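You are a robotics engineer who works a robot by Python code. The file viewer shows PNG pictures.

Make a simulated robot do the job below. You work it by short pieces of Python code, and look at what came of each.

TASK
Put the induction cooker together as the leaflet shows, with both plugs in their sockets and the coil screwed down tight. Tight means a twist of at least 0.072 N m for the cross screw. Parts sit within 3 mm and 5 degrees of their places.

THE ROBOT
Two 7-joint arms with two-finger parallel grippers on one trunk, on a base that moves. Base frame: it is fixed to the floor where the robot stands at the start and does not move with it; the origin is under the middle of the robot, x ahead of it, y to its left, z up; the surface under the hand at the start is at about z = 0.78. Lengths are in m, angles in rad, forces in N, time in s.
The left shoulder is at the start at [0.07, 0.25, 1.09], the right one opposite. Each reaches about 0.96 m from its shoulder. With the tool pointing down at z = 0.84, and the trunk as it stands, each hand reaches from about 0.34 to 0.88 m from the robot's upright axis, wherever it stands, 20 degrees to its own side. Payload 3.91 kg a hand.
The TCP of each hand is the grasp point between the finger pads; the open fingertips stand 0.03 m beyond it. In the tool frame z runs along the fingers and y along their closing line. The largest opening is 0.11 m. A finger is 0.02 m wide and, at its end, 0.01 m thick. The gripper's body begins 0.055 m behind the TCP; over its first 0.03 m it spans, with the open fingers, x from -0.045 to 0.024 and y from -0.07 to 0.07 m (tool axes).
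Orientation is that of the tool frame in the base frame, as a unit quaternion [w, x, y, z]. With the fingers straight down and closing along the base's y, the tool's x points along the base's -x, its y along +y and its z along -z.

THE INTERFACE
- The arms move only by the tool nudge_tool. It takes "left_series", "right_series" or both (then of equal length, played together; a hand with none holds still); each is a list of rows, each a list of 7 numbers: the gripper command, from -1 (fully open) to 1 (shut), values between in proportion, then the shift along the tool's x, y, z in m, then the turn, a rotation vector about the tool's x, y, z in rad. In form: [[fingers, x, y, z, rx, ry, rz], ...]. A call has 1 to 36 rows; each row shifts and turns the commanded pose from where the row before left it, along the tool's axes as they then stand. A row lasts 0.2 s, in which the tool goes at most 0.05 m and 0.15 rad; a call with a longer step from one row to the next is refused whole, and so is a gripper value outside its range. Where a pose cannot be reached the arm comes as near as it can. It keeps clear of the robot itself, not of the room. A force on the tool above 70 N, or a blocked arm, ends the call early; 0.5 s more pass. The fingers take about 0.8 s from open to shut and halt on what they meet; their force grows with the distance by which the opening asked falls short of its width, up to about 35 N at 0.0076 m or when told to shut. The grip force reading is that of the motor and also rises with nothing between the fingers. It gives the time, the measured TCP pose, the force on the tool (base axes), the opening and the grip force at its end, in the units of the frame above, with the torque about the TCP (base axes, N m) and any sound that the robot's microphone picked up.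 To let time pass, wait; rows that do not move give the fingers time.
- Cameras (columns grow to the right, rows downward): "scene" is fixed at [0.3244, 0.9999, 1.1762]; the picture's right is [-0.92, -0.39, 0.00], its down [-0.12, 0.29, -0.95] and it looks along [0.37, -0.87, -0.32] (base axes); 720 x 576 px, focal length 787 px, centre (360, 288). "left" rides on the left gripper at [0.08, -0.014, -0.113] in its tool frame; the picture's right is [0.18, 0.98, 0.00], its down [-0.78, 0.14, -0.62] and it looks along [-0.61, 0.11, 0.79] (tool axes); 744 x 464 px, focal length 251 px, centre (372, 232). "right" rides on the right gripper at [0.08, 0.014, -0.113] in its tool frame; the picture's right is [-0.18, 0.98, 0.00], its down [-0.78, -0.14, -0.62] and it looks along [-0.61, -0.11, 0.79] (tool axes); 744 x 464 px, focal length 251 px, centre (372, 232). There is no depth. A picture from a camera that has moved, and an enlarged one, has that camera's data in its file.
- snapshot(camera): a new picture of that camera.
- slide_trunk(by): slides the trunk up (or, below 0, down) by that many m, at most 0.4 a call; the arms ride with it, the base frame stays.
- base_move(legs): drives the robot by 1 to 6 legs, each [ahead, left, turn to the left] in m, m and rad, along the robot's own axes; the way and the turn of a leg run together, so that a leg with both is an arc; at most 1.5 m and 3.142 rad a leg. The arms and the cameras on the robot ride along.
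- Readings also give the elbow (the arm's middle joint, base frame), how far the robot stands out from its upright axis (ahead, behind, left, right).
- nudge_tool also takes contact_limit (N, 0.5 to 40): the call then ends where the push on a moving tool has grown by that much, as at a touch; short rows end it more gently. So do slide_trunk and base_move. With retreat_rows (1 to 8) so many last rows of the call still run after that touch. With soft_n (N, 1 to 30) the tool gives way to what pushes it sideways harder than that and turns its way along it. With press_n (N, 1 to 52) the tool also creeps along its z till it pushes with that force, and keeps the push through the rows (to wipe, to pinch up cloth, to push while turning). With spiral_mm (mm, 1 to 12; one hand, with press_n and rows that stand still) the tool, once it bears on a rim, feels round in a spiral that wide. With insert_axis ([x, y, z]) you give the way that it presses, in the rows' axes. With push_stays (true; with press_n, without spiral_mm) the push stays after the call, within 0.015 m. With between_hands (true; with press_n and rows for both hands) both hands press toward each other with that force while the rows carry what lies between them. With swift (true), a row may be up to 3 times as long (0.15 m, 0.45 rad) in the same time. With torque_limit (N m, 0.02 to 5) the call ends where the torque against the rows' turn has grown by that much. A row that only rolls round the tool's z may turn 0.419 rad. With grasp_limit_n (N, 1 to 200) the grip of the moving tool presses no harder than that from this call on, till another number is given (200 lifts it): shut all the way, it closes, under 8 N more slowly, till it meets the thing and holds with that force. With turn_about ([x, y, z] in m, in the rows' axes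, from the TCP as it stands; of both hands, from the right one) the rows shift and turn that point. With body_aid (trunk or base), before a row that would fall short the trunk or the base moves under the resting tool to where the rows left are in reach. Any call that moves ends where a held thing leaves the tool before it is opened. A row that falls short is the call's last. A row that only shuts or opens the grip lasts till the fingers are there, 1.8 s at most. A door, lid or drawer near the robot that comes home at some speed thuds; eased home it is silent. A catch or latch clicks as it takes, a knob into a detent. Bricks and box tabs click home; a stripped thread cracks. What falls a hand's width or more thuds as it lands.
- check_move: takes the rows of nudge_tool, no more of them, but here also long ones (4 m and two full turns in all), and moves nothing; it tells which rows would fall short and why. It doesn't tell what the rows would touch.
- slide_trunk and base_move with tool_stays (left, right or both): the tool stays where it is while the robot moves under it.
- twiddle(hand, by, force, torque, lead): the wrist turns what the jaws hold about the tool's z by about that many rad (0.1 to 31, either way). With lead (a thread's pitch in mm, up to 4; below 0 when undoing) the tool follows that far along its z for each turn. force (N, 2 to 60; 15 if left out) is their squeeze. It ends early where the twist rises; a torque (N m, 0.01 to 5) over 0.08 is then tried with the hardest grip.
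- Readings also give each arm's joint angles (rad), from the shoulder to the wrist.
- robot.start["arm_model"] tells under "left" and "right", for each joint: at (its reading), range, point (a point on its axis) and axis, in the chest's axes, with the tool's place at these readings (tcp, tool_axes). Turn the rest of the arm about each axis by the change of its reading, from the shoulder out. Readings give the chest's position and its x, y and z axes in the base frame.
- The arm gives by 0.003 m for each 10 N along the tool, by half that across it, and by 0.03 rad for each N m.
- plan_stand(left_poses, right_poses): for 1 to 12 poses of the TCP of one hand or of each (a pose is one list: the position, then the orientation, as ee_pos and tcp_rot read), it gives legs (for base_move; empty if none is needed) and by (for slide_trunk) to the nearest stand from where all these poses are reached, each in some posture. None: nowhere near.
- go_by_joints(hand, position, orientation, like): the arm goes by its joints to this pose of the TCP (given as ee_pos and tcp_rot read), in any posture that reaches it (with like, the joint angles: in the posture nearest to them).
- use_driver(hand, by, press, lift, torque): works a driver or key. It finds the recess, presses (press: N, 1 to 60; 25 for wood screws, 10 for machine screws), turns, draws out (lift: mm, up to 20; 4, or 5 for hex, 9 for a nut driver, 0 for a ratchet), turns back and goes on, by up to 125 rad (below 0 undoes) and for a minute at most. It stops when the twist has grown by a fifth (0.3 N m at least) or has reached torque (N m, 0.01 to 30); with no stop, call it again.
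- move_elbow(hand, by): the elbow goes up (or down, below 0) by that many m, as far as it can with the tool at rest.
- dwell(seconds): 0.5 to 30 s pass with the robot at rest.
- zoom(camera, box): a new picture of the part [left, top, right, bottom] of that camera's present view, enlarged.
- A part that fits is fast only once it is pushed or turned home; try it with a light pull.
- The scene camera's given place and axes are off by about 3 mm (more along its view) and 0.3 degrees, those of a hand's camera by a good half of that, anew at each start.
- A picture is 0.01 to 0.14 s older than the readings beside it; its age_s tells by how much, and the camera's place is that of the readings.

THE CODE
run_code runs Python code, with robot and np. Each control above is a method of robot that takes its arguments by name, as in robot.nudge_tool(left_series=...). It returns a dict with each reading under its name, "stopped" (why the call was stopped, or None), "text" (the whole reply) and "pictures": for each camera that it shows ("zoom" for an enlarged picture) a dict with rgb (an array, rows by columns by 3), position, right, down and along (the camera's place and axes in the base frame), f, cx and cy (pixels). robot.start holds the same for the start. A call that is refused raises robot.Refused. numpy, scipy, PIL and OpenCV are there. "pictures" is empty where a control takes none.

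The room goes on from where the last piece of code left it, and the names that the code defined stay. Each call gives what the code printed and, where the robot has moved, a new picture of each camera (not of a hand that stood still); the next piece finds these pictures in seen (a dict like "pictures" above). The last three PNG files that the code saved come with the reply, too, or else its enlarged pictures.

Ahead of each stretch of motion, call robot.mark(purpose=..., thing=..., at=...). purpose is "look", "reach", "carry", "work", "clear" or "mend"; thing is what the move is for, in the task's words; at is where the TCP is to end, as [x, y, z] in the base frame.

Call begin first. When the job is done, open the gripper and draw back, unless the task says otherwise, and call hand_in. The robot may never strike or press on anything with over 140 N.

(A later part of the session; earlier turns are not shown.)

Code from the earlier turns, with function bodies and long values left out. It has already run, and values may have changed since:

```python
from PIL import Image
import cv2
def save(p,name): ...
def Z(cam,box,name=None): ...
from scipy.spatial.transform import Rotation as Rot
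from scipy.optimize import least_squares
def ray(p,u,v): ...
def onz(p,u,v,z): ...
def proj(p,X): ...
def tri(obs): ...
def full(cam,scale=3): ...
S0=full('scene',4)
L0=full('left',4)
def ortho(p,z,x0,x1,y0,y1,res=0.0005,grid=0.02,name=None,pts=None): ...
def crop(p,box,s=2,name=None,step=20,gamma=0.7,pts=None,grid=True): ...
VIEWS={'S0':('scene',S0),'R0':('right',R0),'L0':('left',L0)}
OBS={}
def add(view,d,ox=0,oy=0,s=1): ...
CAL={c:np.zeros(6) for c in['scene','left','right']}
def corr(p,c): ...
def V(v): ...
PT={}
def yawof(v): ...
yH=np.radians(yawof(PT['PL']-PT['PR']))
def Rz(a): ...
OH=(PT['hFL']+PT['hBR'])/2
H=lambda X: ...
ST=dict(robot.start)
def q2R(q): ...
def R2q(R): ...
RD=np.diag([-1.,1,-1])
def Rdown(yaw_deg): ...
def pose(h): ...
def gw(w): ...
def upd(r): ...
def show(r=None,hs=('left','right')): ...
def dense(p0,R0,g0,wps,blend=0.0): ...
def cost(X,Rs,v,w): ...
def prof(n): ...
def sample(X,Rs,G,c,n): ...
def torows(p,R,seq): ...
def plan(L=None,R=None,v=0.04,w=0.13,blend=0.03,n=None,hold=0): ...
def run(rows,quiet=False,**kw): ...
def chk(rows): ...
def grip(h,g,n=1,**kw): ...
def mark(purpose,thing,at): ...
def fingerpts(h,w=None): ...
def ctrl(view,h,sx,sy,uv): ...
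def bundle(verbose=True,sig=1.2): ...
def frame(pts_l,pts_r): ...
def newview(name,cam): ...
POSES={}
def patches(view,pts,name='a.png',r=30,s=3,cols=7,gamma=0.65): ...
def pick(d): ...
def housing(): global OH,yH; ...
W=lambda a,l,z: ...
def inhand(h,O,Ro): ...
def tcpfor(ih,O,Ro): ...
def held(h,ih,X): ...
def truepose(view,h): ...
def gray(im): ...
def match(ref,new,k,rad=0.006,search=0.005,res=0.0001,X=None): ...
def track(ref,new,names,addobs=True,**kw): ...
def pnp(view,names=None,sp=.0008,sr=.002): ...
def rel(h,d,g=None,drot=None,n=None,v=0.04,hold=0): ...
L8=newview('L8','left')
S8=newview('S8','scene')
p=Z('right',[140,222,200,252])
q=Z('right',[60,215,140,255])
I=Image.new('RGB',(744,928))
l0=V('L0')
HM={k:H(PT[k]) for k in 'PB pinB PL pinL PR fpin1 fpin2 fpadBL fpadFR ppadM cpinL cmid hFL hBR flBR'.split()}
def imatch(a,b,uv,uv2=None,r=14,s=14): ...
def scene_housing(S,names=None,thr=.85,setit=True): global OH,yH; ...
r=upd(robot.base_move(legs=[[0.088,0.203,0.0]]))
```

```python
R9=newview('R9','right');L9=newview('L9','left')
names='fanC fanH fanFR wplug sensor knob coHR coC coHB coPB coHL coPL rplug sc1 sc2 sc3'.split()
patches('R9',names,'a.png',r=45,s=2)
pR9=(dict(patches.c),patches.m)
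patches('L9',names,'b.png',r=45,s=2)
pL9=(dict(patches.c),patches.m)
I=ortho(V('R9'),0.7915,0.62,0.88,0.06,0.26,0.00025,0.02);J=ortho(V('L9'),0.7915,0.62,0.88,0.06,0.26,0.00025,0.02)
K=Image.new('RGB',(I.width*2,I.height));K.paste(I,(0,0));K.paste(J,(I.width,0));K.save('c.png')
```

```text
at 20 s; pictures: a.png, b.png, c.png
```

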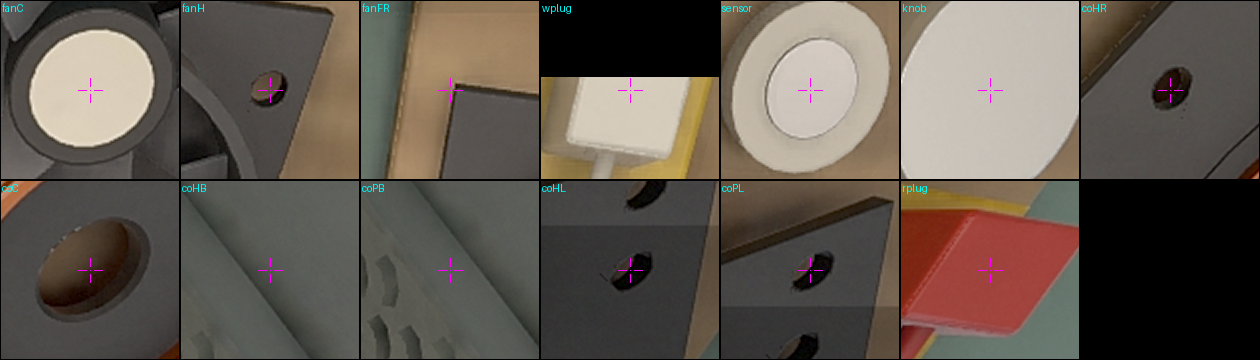

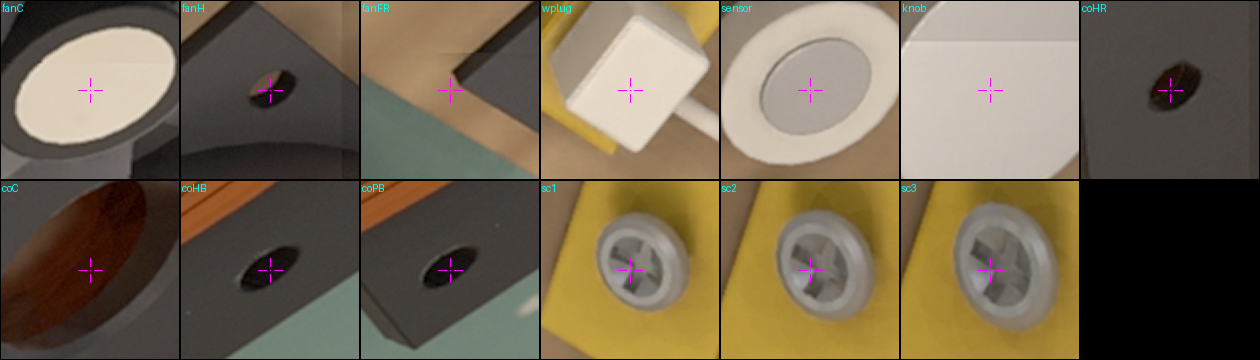

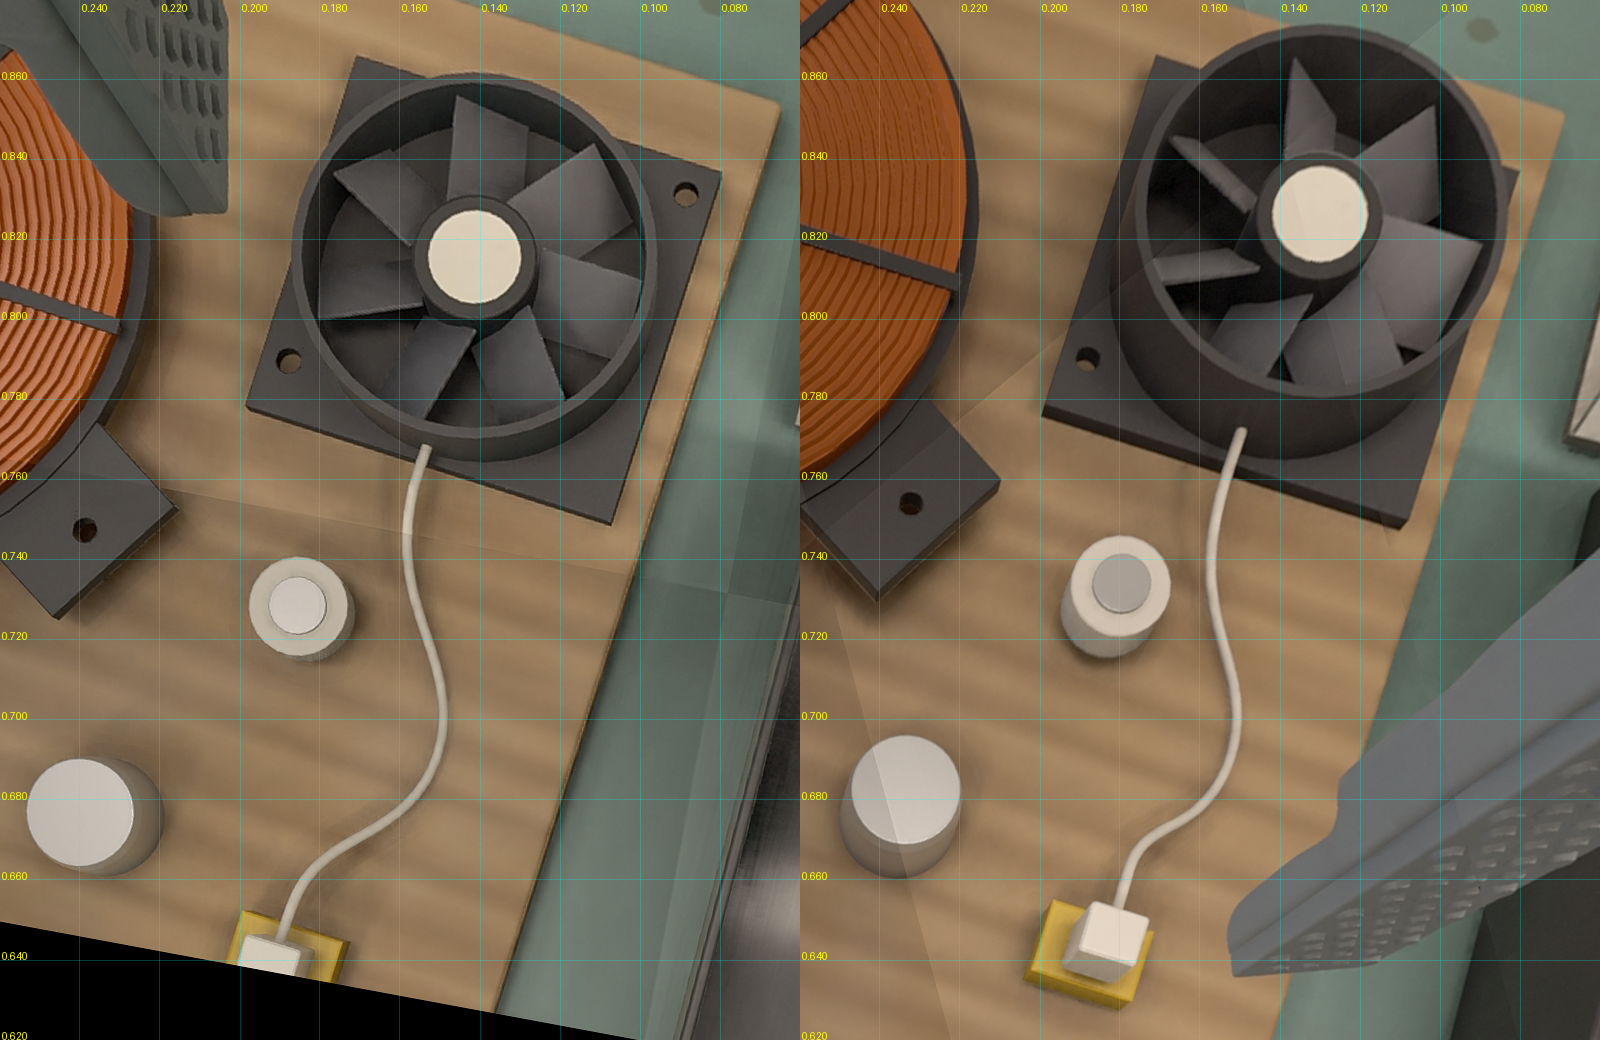

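```python
patches.c,patches.m=pR9
pick(dict(fanC=(91,88),fanH=(268,88),sensor=(812,88),coHR=(1172,88),coHL=(632,272),coPL=(813,272)))
patches.c,patches.m=pL9
pick(dict(fanC=(96,85),fanH=(272,89),wplug=(638,84),sensor=(816,86),coHR=(1175,87),coHB=(270,269),coPB=(449,267),sc1=(636,265),sc2=(819,265),sc3=(1000,266)))
for k in ('hsFL','hsBL','gcFL','gcBL','gcFR'):OBS.pop(k,None)
bundle('fanC fanH wplug sensor sc1 sc2 sc3 coHR coHB coHL'.split())
r9=V('R9');uv=proj(corr(R9,CAL['right']*0+CAL['right']),[0.8312,0.0887,0.7915]);PT['fanH2']=onz(r9,*uv,PT['fanH'][2])
yF=yH+np.arctan2(*(PT['fanH2']-PT['fanH'])[1::-1])-np.arctan2(*(Rz(yH)@(HM['fpin1']-HM['fpin2']))[1::-1]);print('fan yaw',np.degrees(yF),PT['fanH2'])
gF=PT['fanC'].copy();gF[2]=0.8245
gW=PT['wplug'].copy();gW[2]=0.8305
RF=Rdown(np.degrees(yF));RW=Rdown(-17.5)
pl,Rl=pose('left');pr,Rr=pose('right')
rows=plan(L=[(pl+[.012,0,-.02],Rdown(-35),gw(.036)),(gW+[0,0,.035],RW,gw(.034))],R=[(gF+[-.005,-.005,.13],RF,gw(.104)),(gF+[0,0,.04],RF,gw(.104))],v=0.035,w=0.12)
chk(rows)
```

```text
sc1 [0.4888 0.2068 0.8006] [0.3 0.2 0.1]
sc2 [0.4973 0.2336 0.8009] [0.4 0.2 0.4]
sc3 [0.5058 0.2602 0.8008] [0.5 0.1 0.4]
sensor [0.7265 0.183  0.8018] [0.4 0.2 0.4 0.3 0.6]
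wplug [0.6394 0.1878 0.8112] [0.3 0.9 0.8]
fanC [0.8081 0.1391 0.8085] [0.4 0.5 0.5 0.9]
fanH [0.7899 0.1879 0.7914] [0.8 0.6 0.2 0.9 0.4]
coHR [0.7443 0.2337 0.8036] [0.6 0.7 0.3 0.4 0.3]
coHB [0.905  0.2687 0.8036] [0.7 0.6 0.1 0.6 0.5]
coHL [0.7939 0.3901 0.8037] [0.5 0.7 0.5 0.9 0.7]
{'scene': array([ 0.0028, -0.0015, -0.0038, -0.0053,  0.0014,  0.0062]), 'left': array([-0.0005,  0.0003,  0.0004,  0.0003,  0.0014,  0.0029]), 'right': array([ 0.0003, -0.0014,  0.0028, -0.0002, -0.0018,  0.0023])}
{'L3': array([ 0.1242,  0.3081,  0.0639, -0.4235, -0.1125,  0.3839]), 'R9': array([ 0.0445,  0.0397,  0.0854, -0.3442,  0.0954, -0.5472]), 'L9': array([-0.548 ,  0.2779, -0.1354, -0.4611,  0.0314, -0.255 ])}
fan yaw -17.736375189361787 [0.8314 0.0887 0.7914]
check: 12 rows; every row is in reach
at 20 s; pictures: scene
```

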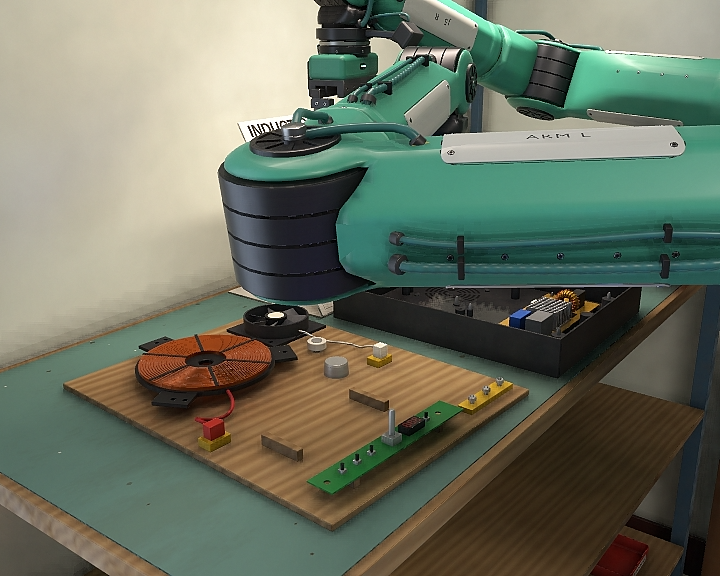

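```python
def handpts(p,R,h):
    s=-1 if h=='left' else 1
    P=[([.08,s*.014,-.122],.026),([.05,s*.01,-.135],.015),([0,0,-.19],.062),([0,0,-.13],.045),([0,0,-.16],.05)]
    for y in(-.05,-.025,0,.025,.05):P+=[([0,y,-.07],.028),([0,y,-.095],.032),([-.022,y,-.075],.024)]
    return np.array([p+R@np.array(a) for a,b in P]),np.array([b for a,b in P])
def gap(a,b):
    A,ra=handpts(a[0],a[1],'left');B,rb=handpts(b[0],b[1],'right')
    return (np.linalg.norm(A[:,None]-B[None],axis=2)-ra[:,None]-rb[None]).min()
def gaps():
    s=plan.seqs;n=len(list(s.values())[0])
    return np.round([gap(s['left'][i] if 'left' in s else pose('left'),s['right'][i] if 'right' in s else pose('right')) for i in range(n)],3)
print(gaps())
assert gaps().min()>0.012
mark('reach','fan and its white plug',gF)
r=run(rows)
R10=newview('R10','right');L10=newview('L10','left')
```

```text
[0.035 0.031 0.031 0.034 0.041 0.049 0.058 0.063 0.058 0.045 0.033 0.027]
stopped: None | t 23.9
left [0.6406 0.191  0.8653] ypr [-17.49   0.23  -0.03] F [-0.6, 0.6, 0.2] T [-0.01, -0.02, 0.03] w 0.0345 gf 0.1 q [ 1.41  0.3  -1.45  1.68  1.42 -1.66  1.06]
right [0.807  0.1396 0.8635] ypr [-17.83  -0.11   0.02] F [-0.3, -0.5, 0.4] T [0.01, 0.03, -0.02] w 0.104 gf 0.1 q [ 1.49  0.25 -1.5   1.13 -1.67  1.58 -1.96]
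  > left joints allow a turn about the tool's z of: [4.014, -2.094]
  > right joints allow a turn about the tool's z of: [5.236, -1.047]
at 24 s; pictures: scene, right, left, 420_zoom.png, 421_zoom.png, 422_zoom.png
```

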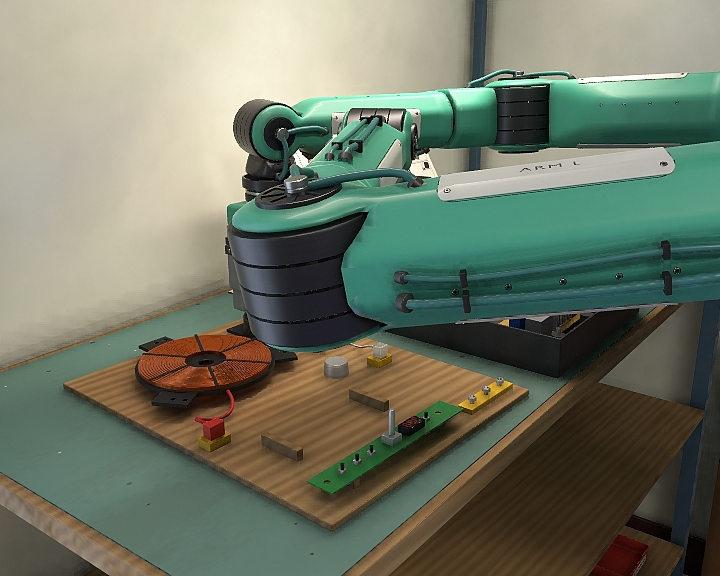

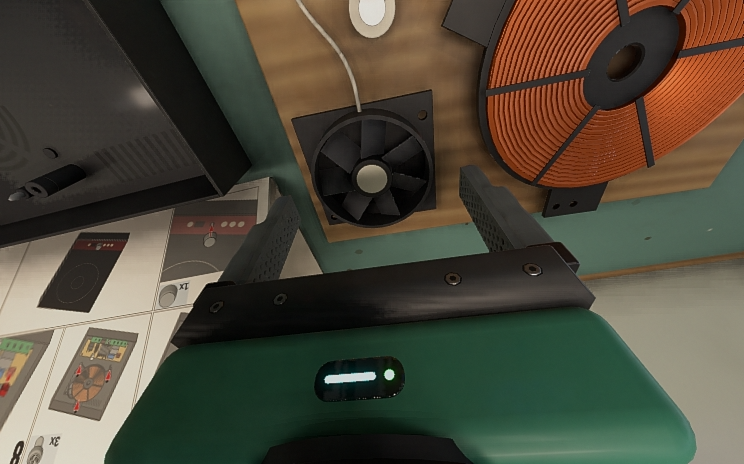

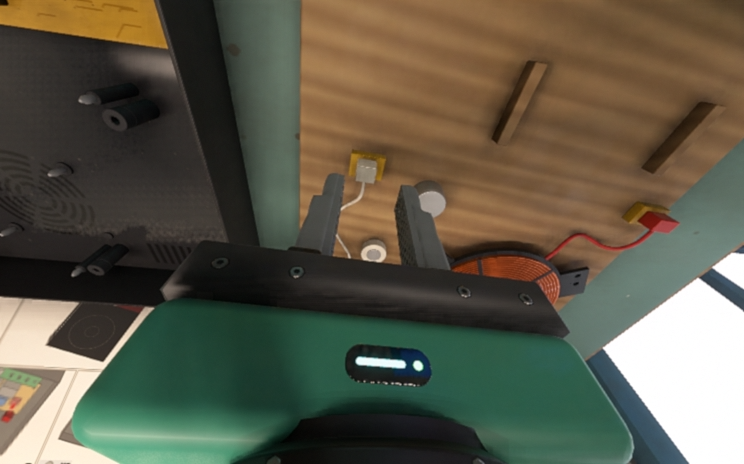

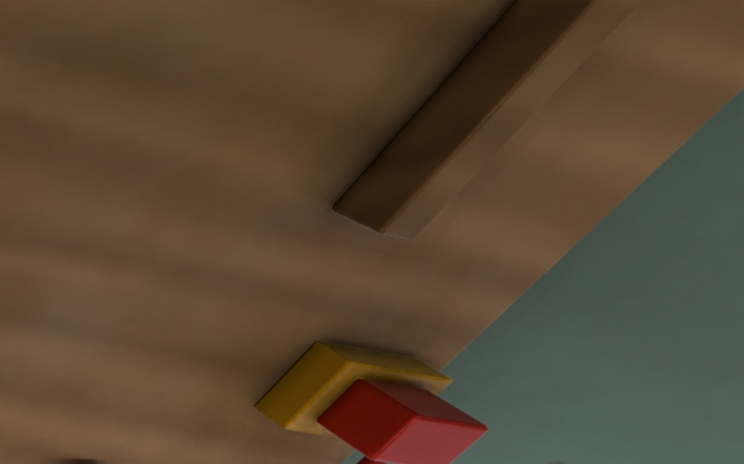

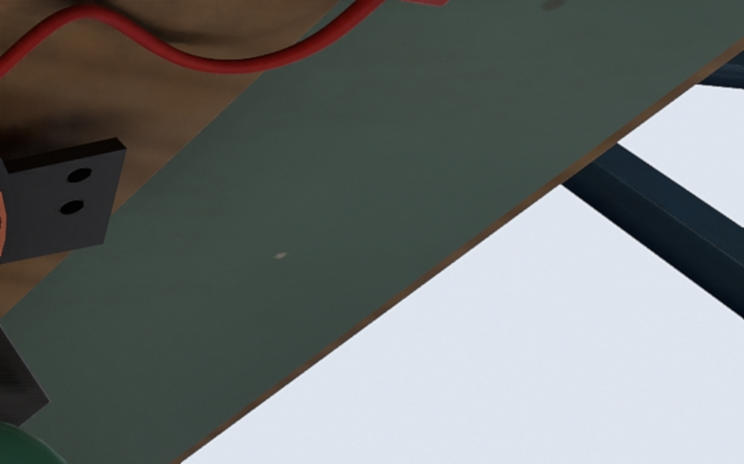

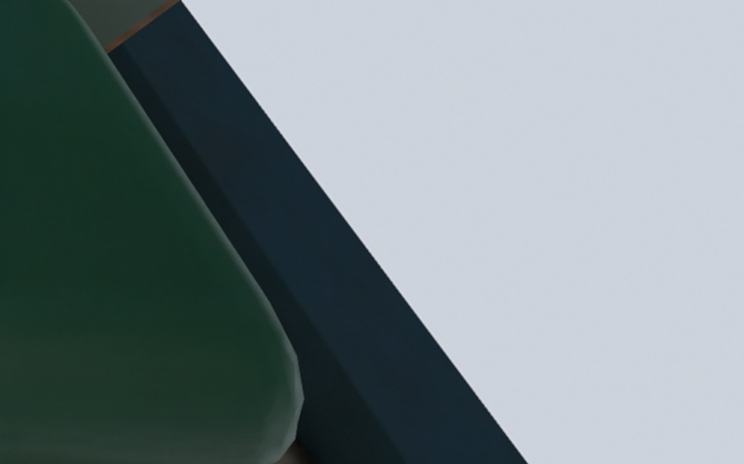

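```python
track('R9','R10',['fanH','coHR'],rad=.005);track('R9','R10',['fanC'],rad=.014);track('L9','R10',['coHB','coPB'],rad=.005)
pr,Rr=pnp('R10',sp=.0012)
track('L9','L10',['wplug'],rad=.008);track('L9','L10',['sensor'],rad=.009);track('R9','L10',['coHL'],rad=.005)
track('R9','L10',['rplug'],rad=.01,addobs=False)
pl,Rl=pnp('L10',sp=.0012)
print(gF-pr,gW-pl)
patches('R10','fanC fanH fanH2 coHR coC coHB coPB'.split(),'a.png',r=45,s=2)
patches('L10','wplug sensor knob coHL rplug'.split(),'b.png',r=60,s=2)
ortho(V('L10'),PT['wplug'][2],0.62,0.66,0.165,0.21,0.00005,0.005,'c.png',pts=[PT['wplug']])
```

```text
fanH score 0.76 [0.9 1.2]
  coHR score 0.26 [ 2.5 -0.1]
  fanC score 0.93 [0.9 0.8]
  coHB score 0.94 [2.3 2.2]
  coPB score 0.88 [1.9 2.3]
R10 res [0.2 1.1 1.1] dp [-0.12 -1.18 -1.74] drot [-0.05  0.05 -0.01]
  wplug score 0.67 [-1.  -1.4]
  sensor score 0.50 [-2.1 -1. ]
  coHL score 0.90 [-1.4 -3.5]
  rplug score 0.45 [-5. -5.]
L10 res [0.2] dp [-0.29  1.7   1.08] drot [ 0.07 -0.03  0.06]
[ 0.0012  0.0007 -0.0373] [-0.0009 -0.0049 -0.0359]
at 24 s; pictures: a.png, b.png, c.png
```

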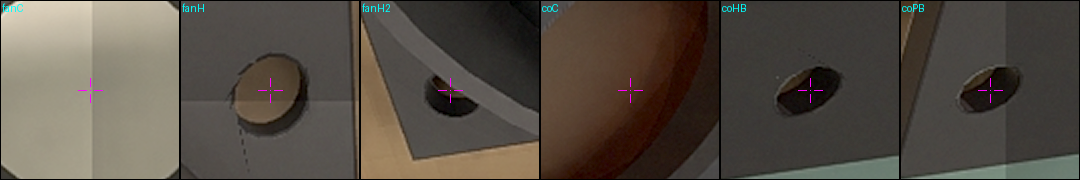

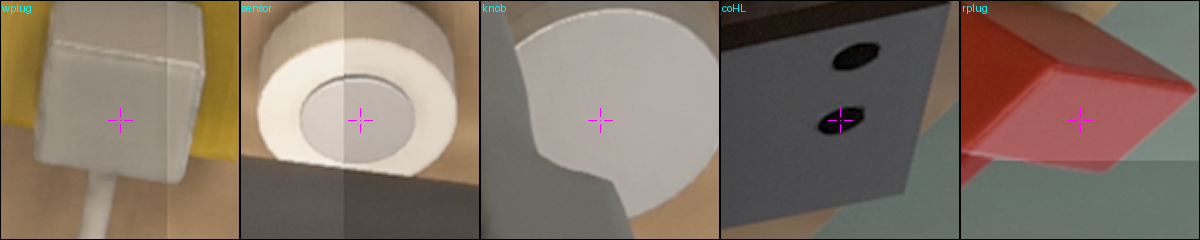

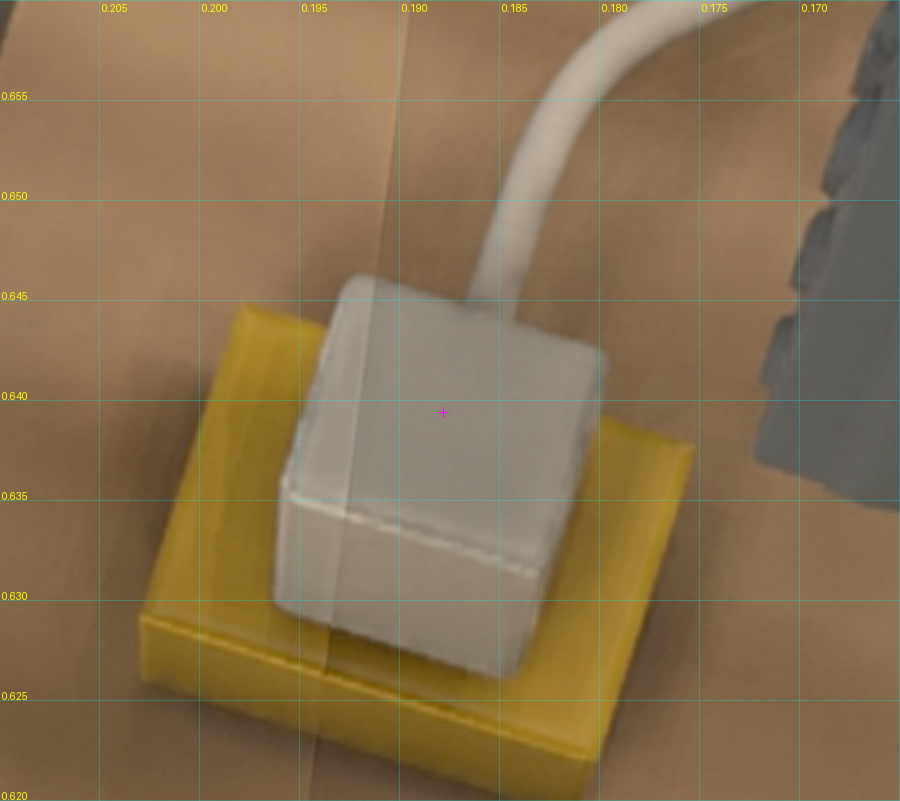

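```python
def goto(h,view,target,Rt,g):
    "waypoint in the readings' terms that brings the picture-fitted pose to the target"
    a,b=truepose(view,h);P,R=pose(h)
    return (np.array(target)-a+P,Rt@b.T@R,g)
gW[:2]=[0.6389,0.1878]
wl=goto('left','L10',gW,RW,gw(.030));wr=goto('right','R10',gF,RF,gw(.104))
rows=plan(L=[(wl[0]+[0,0,.02],wl[1],wl[2]),wl],R=[wr],v=0.015,blend=.008)
r=run(rows)
R11=newview('R11','right');L11=newview('L11','left')
track('R10','R11',['fanH','coHB','coPB'],rad=.005);track('R10','R11',['fanC'],rad=.014);pr,Rr=pnp('R11',sp=.0012)
OBS['wplug']['L10']=tuple(proj(V('L10'),[0.6389,0.1878,PT['wplug'][2]]));PT['wplug'][:2]=[0.6389,0.1878]
track('L10','L11',['wplug'],rad=.009);track('L10','L11',['coHL'],rad=.005);track('L10','L11',['rplug'],rad=.011);pl,Rl=pnp('L11',sp=.0012)
print(gF-pr,gW-pl)
crop(L11,[1200,550,1800,1050],1.5,'a.png',50)
```

```text
stopped: None | t 25.1
left [0.6384 0.1853 0.8283] ypr [-17.49  -0.18  -0.44] F [0.1, -0.9, -0.2] T [0.0, 0.01, 0.02] w 0.0304 gf 0.0 q [ 1.36  0.29 -1.48  1.67  1.37 -1.62  1.06]
right [0.809  0.1413 0.8272] ypr [-17.83  -0.11   0.02] F [-0.4, -0.6, -0.1] T [0.0, 0.01, -0.01] w 0.104 gf 0.0 q [ 1.44  0.24 -1.52  1.11 -1.7   1.53 -1.96]
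  > left joints allow a turn about the tool's z of: [4.014, -2.094]
  > right joints allow a turn about the tool's z of: [5.061, -0.873]
  fanH score 0.78 [0.6 1.2]
  coHB score 0.92 [2.1 1.8]
  coPB score 0.87 [1.7 2. ]
  fanC score 0.95 [0.9 0.7]
R11 res [0.1 1.4 1.6] dp [-0.28 -1.05 -1.15] drot [-0.04  0.03 -0.  ]
  wplug score 0.75 [-0.8 -0.2]
  coHL score 0.99 [-3.6 -2.9]
  rplug score 0.72 [-2.9 -4.9]
L11 res [0.2] dp [0.62 0.45 1.4 ] drot [ 0.05 -0.06  0.  ]
[-0.0007 -0.0012 -0.0015] [-0.0001  0.0021  0.0008]
at 25 s; pictures: scene, right, left, a.png
```

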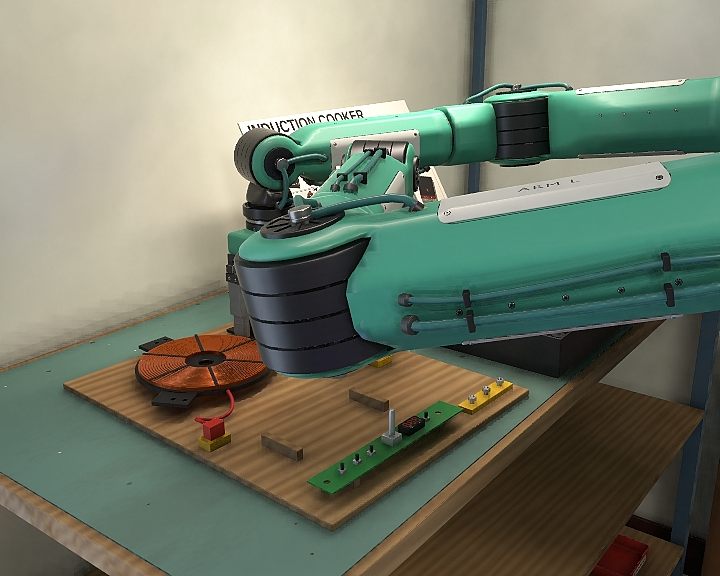

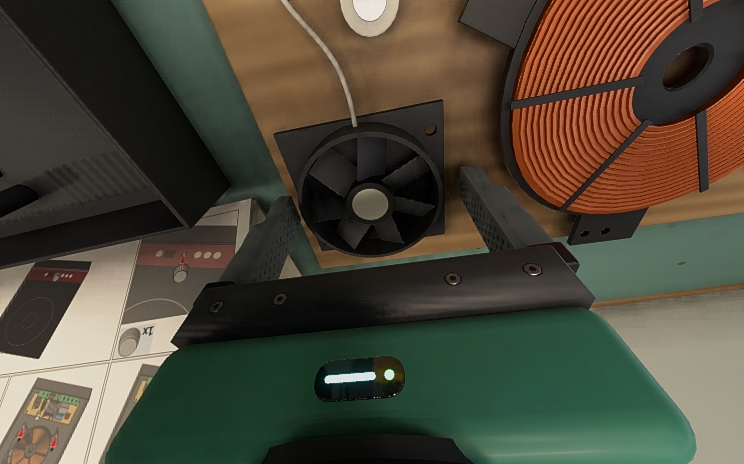

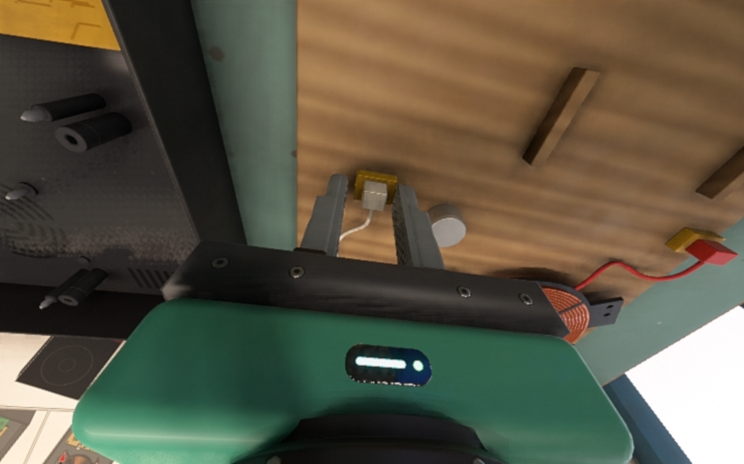

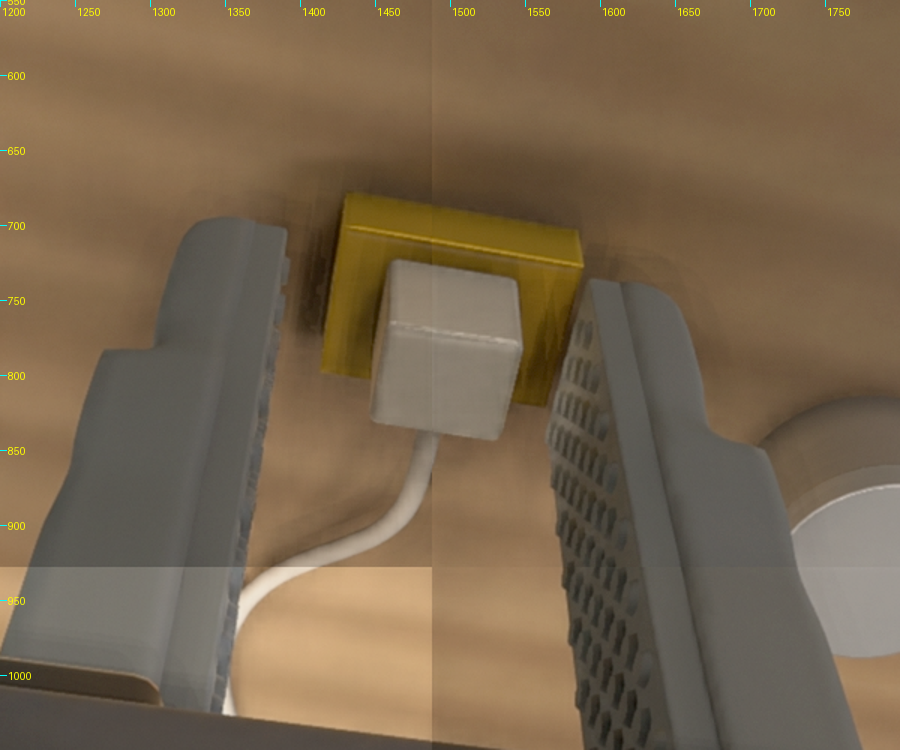

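```python
pl0,Rl0=pose('left');pr0,Rr0=pose('right')
dl=np.array([-.0002,.0017,.0005]);dr=np.array([-.0005,-.001,-.001])
rows={'left_series':torows(pl0,Rl0,[(pl0+dl,Rl0,gw(.024))]+[(pl0+dl,Rl0,1)]*3),'right_series':torows(pr0,Rr0,[(pr0+dr,Rr0,gw(.098))]+[(pr0+dr,Rr0,1)]*3)}
r=run(rows)
R12=newview('R12','right');L12=newview('L12','left')
def intool(view,h,uv,ztool):
    "point seen at uv, on the tool-frame plane z=ztool"
    cam,p=VIEWS[view];c=corr(p,CAL[cam]);P,R=POSES[view][h];o,d=ray(c,*uv);o=R.T@(o-P);d=R.T@d
    return o+d*(ztool-o[2])/d[2]
def toolview(view,h):
    "the camera in its own tool's frame, turned so that ortho shows it from above (z = -tool z)"
    cam,p=VIEWS[view];c=corr(p,CAL[cam]);P,R=POSES[view][h];M=RD@R.T;q=dict(c)
    q['position']=M@(c['position']-P)
    for k in('right','down','along'):q[k]=M@c[k]
    return q
track('R11','R12',['coHB','coPB'],rad=.005);pr,Rr=pnp('R12',sp=.0012)
track('L11','L12',['coHL'],rad=.005);pl,Rl=pnp('L12',sp=.0012)
print(pr,pl)
ortho(toolview('R12','right'),PT['fanH'][2]-pr[2],-.06,.06,-.07,.07,0.00015,0.01,'a.png')
ortho(toolview('L12','left'),PT['wplug'][2]-pl[2],-.02,.02,-.025,.025,0.00005,0.005,'b.png')
```

```text
stopped: None | t 26.2
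left [0.6395 0.1865 0.831 ] ypr [-17.61  -0.15  -0.21] F [0.8, 2.0, 0.9] T [0.09, -0.04, -0.02] w 0.0127 gf 35.3 q [ 1.36  0.29 -1.48  1.67  1.37 -1.62  1.06]
right [0.8086 0.1403 0.8272] ypr [-17.83  -0.13  -0.1 ] F [-0.3, -0.2, 3.0] T [0.01, 0.02, 0.0] w 0.086 gf 34.4 q [ 1.44  0.24 -1.52  1.11 -1.7   1.53 -1.97]
  > left joints allow a turn about the tool's z of: [4.014, -2.094]
  > right joints allow a turn about the tool's z of: [5.061, -0.873]
  coHB score 0.92 [ 0.6 -0.7]
  coPB score 0.91 [ 0.2 -0.3]
R12 res [1.7 1.7] dp [-0.72  0.24  0.32] drot [0.01 0.01 0.03]
  coHL score 1.00 [-0.8 -3. ]
L12 res [0.2] dp [-0.55  1.48  0.74] drot [ 0.05 -0.01  0.06]
[0.8079 0.1405 0.8275] [0.6389 0.188  0.8317]
at 26 s; pictures: scene, right, left, a.png, b.png
```

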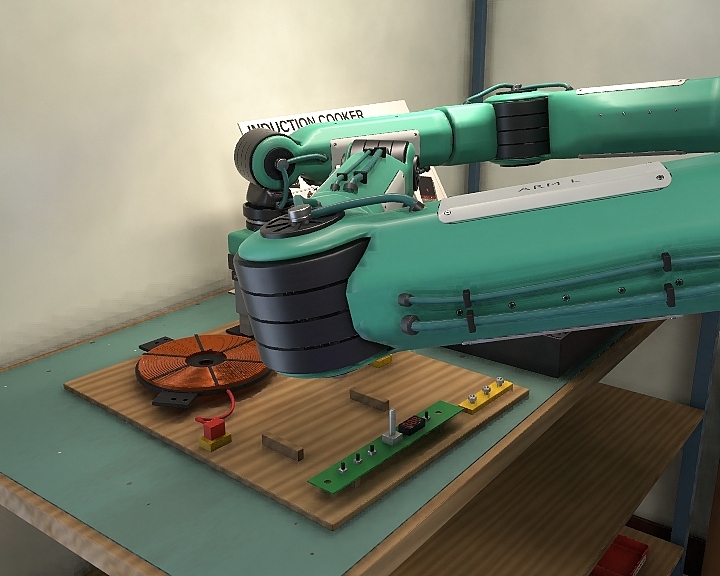

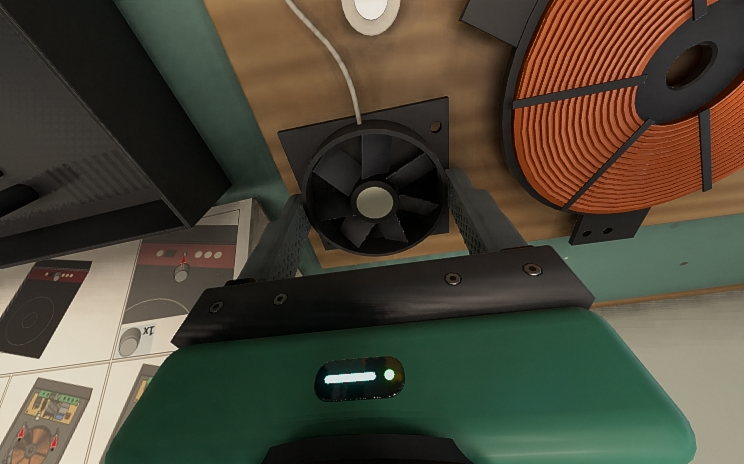

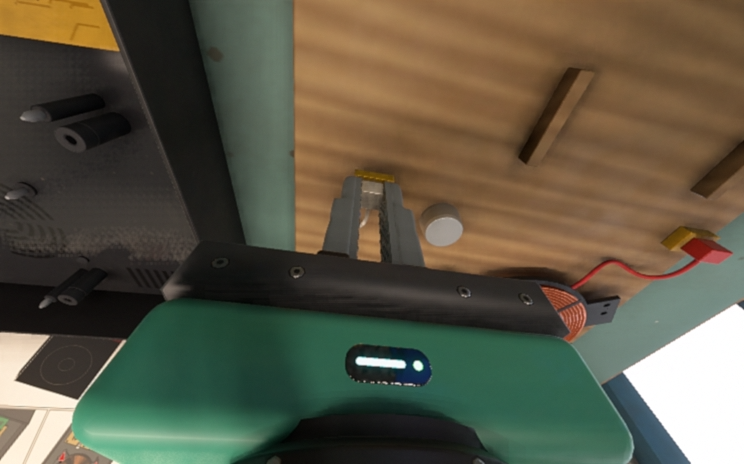

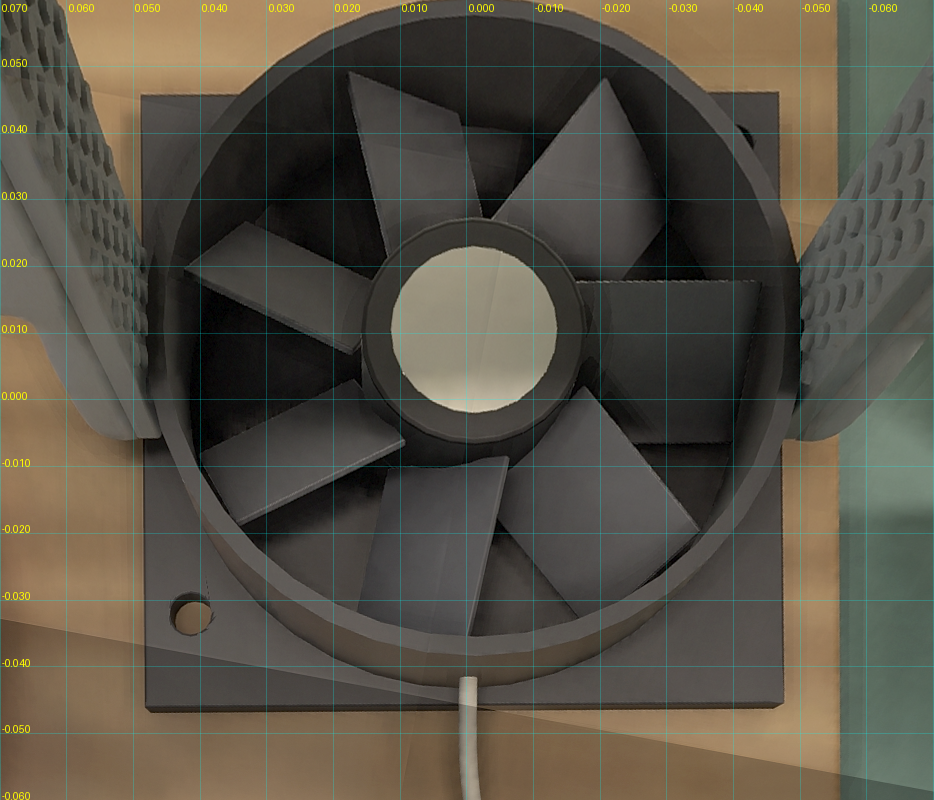

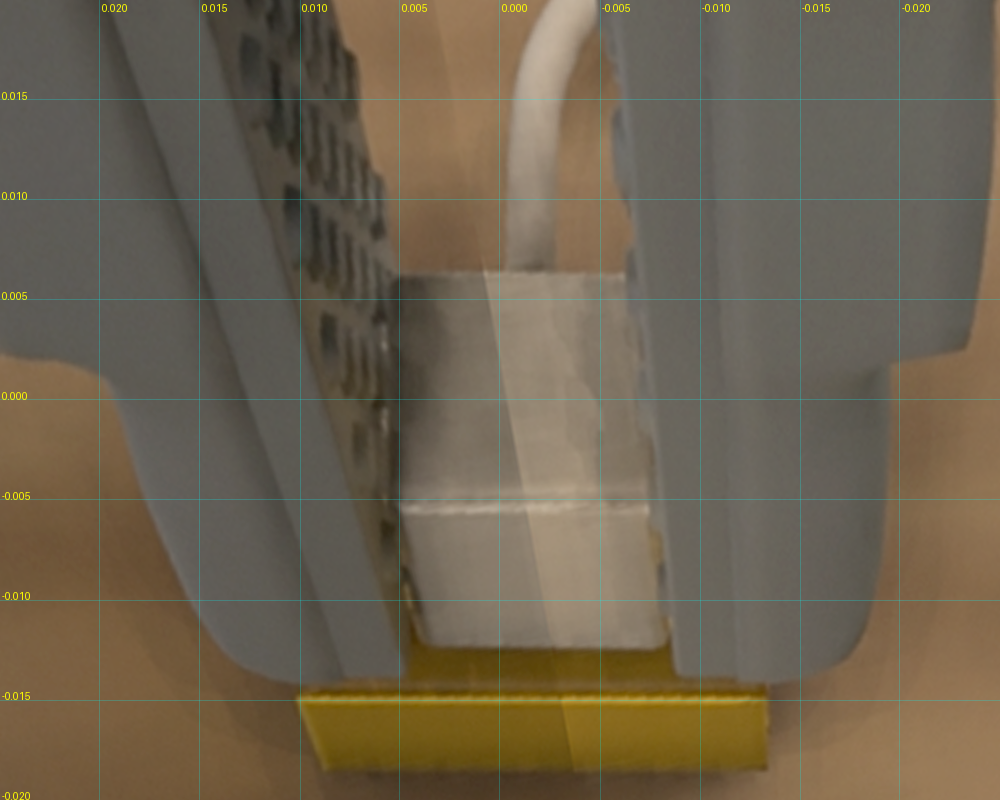

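```python
zF=PT['fanH'][2]-pr[2];zW=PT['wplug'][2]-pl[2]
ihF=(RD@np.array([0.0001,0.0004,zF]),RD@Rz(np.radians(.33)))
ihW=(RD@np.array([0.0004,-0.0003,zW]),RD@Rz(0))
fanC_H=(HM['fpin1']+HM['fpin2'])/2-np.array([(0.0367-0.0326)/2,0.0003,0]);print(fanC_H)
tF,RtF=tcpfor(ihF,W(fanC_H[0],fanC_H[1],HM['fpadBL'][2]+.004),Rz(yH));print(tF)
pl0,Rl0=pose('left');pr0,Rr0=pose('right');dlr=pl0-pr0
a_=Rz(yH)[:,0];l_=Rz(yH)[:,1];up=np.array([0,0,1.])
RtW=Rdown(np.degrees(yH))
w1=pr0+.025*up;w2=pr0+.07*up-.045*a_-.01*l_;w3=tF+.072*up;w4=tF+.02*up
d2=-.174*a_-.002*l_+dlr[2]*up
# the same number of steps for both hands, the left derived from the right
X,Rs,G=dense(pr0,Rr0,1,[(w1,Rr0,1),(w2,Rr0,1),(w3,RtF,1),(w4,RtF,1)],0.02);c=cost(X,Rs,.035,.12);n=int(np.ceil(c[-1]+1.5))
sr=sample(X,Rs,G,c,n);sl=[]
for i,(q,Q,g) in enumerate(sr):
    t=np.clip((H(pr0)[1]-H(q)[1]-.01)/(H(pr0)[1]-H(tF)[1]-.01),0,1)
    x=q+dlr*(1-t)+d2*t
    if t>.8:x[2]=max(x[2],0.876)
    sl.append((x,Rl0@Rot.from_rotvec(t*Rot.from_matrix(Rl0.T@RtW).as_rotvec()).as_matrix(),1))
rows={'left_series':torows(pl0,Rl0,sl),'right_series':torows(pr0,Rr0,sr)};plan.seqs={'left':sl,'right':sr}
print(gaps());print(np.round([H(s[0]) for s in sr],3));chk(rows)
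mark('carry','fan with its white plug',tF)
r=run(rows)
R13=newview('R13','right');L13=newview('L13','left');S13=newview('S13','scene')
ortho(toolview('R13','right'),zF,-.09,.07,-.07,.1,0.0002,0.01,'a.png')
```

```text
[ 0.0861 -0.0456  0.7971]
[ 0.6354 -0.1048  0.8258]
[0.027 0.027 0.027 0.027 0.027 0.027 0.026 0.026 0.026 0.026 0.025 0.025 0.028 0.025]
[[ 0.191  0.234  0.845]
 [ 0.174  0.231  0.871]
 [ 0.152  0.223  0.892]
 [ 0.14   0.195  0.897]
 [ 0.133  0.164  0.897]
 [ 0.126  0.133  0.897]
 [ 0.119  0.102  0.897]
 [ 0.112  0.071  0.898]
 [ 0.105  0.04   0.898]
 [ 0.098  0.009  0.898]
 [ 0.091 -0.022  0.898]
 [ 0.086 -0.046  0.882]
 [ 0.086 -0.046  0.859]
 [ 0.086 -0.046  0.846]]
check: 14 rows; every row is in reach
stopped: None | t 30.1
left [ 0.4659 -0.0648  0.8742] ypr [-14.71   0.2   -0.26] F [0.1, 0.2, 0.1] T [0.01, 0.01, -0.02] w 0.0127 gf 34.9 q [ 1.4  -0.32 -1.5   1.49  1.39 -1.68  1.54]
right [ 0.6351 -0.1056  0.842 ] ypr [-14.93   0.     0.  ] F [-0.2, -0.2, -1.5] T [0.02, -0.01, 0.0] w 0.086 gf 34.9 q [ 1.39  1.01 -1.49  1.91 -1.69  1.53 -1.99]
  > left joints allow a turn about the tool's z of: [4.538, -1.396]
  > right joints allow a turn about the tool's z of: [4.887, -0.873]
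at 30 s; pictures: scene, right, left, a.png
```

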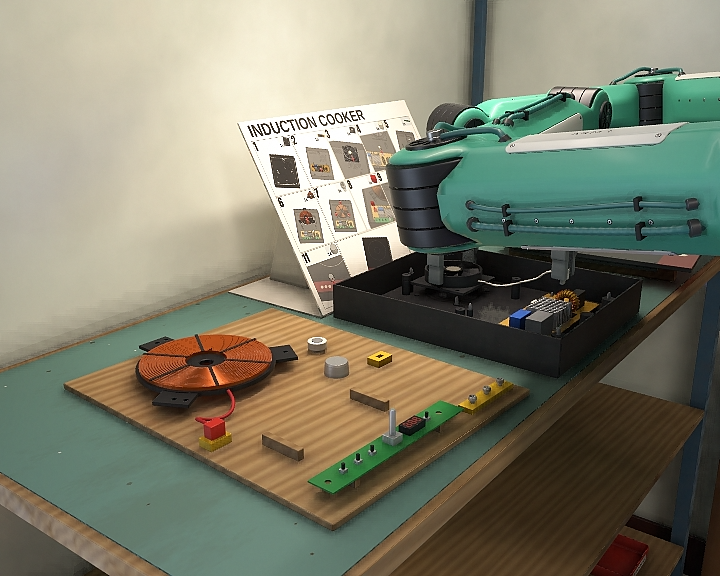

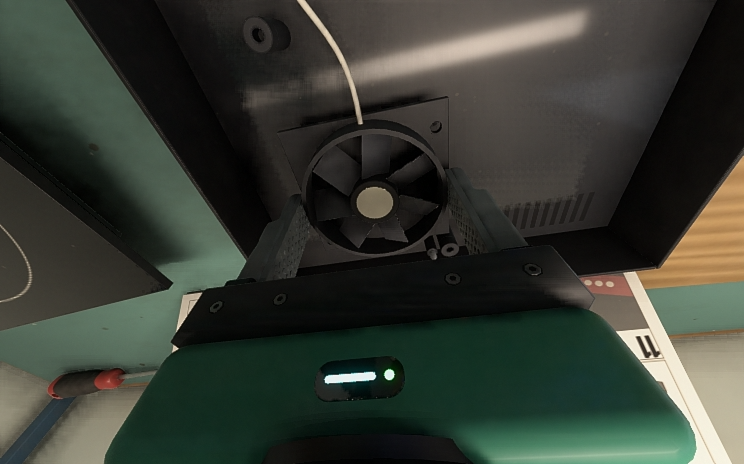

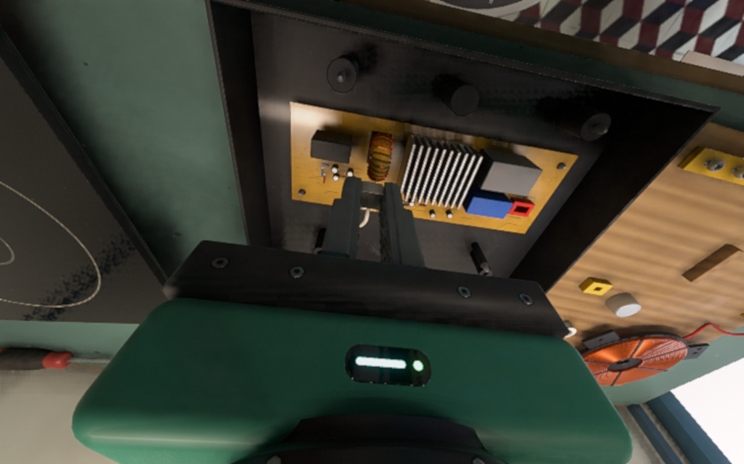

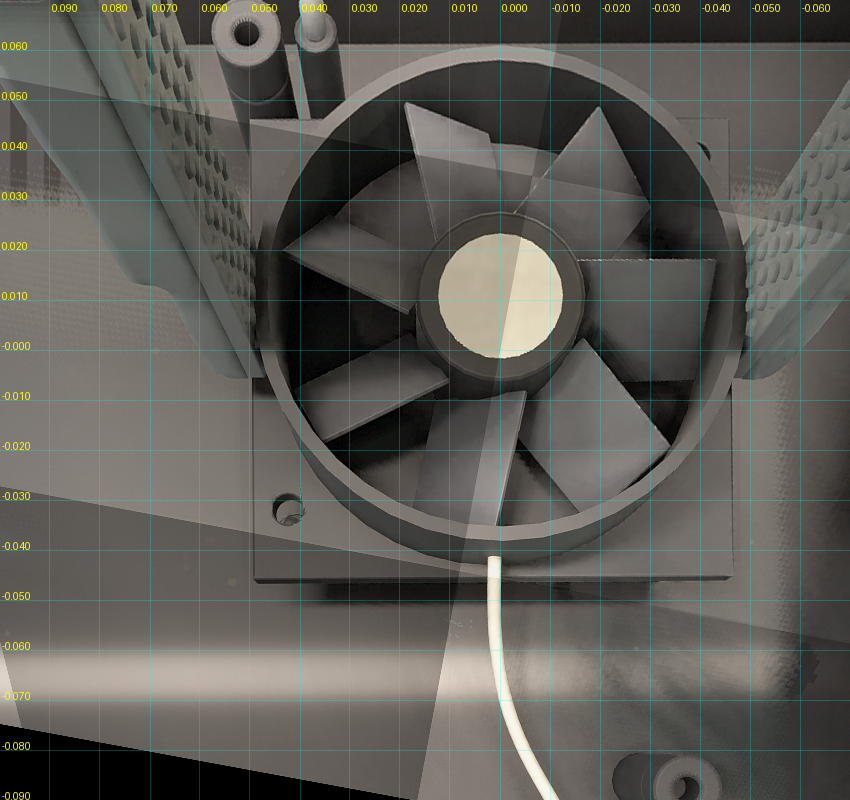

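```python
for v,(cam,p) in VIEWS.items():
    if cam=='scene' or v not in POSES:continue
    P,R=POSES[v][cam];M=np.array([p['right'],p['down'],p['along']]).T
    print(v,np.round(R.T@(np.array(p['position'])-P)*1000,2),np.round(np.degrees(Rot.from_matrix(R.T@M).as_rotvec()),2))
r=robot.snapshot(camera='right');print(r['text']);print(r.keys())
for k in HM:PT[k+'_0']=PT[k]
scene_housing(S13)
hp={k:W(*HM[k]) for k in 'PB pinB PR fpin2 fpin1 fpadFR hBR hBL'.split()}
patches('R13',hp,'a.png',r=45,s=2,cols=8,gamma=.5)
crop(S13,[1580,950,2380,1300],1.6,'b.png',50,0.55)
```

```text
L1 [  80.3   -12.53 -114.69] [-31.53 -26.28  76.48]
L2 [  79.62  -13.88 -113.5 ] [-31.65 -26.36  76.38]
L3 [  80.47  -13.38 -112.29] [-31.72 -26.45  76.63]
L4 [  80.94  -13.19 -111.8 ] [-31.64 -26.3   76.53]
L5 [  82.32  -13.02 -113.9 ] [-31.74 -26.3   76.55]
L6 [  79.38  -12.44 -113.53] [-31.55 -26.36  76.48]
L7 [  80.51  -14.2  -114.42] [-31.52 -26.25  76.69]
L8 [  81.15  -13.77 -113.03] [-31.63 -26.53  76.66]
R9 [  80.95   14.23 -112.85] [-27.72 -33.3   96.16]
L9 [  80.56  -10.4  -112.26] [-31.44 -26.59  76.66]
R10 [  79.56   15.55 -115.25] [-27.7  -33.09  96.19]
L10 [  78.96  -14.75 -112.38] [-31.67 -26.52  76.61]
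R11 [  79.95   14.16 -115.45] [-27.68 -33.09  96.18]
L11 [  78.05  -12.89 -113.36] [-31.52 -26.16  76.59]
R12 [  78.82   13.13 -113.9 ] [-27.64 -33.06  96.22]
L12 [  78.72  -14.26 -113.15] [-31.47 -26.34  76.49]
R13 [  78.57   14.03 -114.1 ] [-27.64 -33.    96.21]
L13 [  78.66  -12.67 -111.47] [-31.7  -26.43  76.72]
taken
dict_keys(['stopped', 'text', 'taken', 'pictures'])
housing by scene [ 0.5637 -0.0383] -14.527713024971453 moved mm [-0.   0.4] {'PB': np.float64(0.2), 'pinB': np.float64(0.2), 'PL': np.float64(0.5), 'pinL': np.float64(0.4), 'cpinR': np.float64(0.3), 'hFR': np.float64(0.2), 'hBL': np.float64(2.6)}
at 30 s; pictures: a.png, b.png
```

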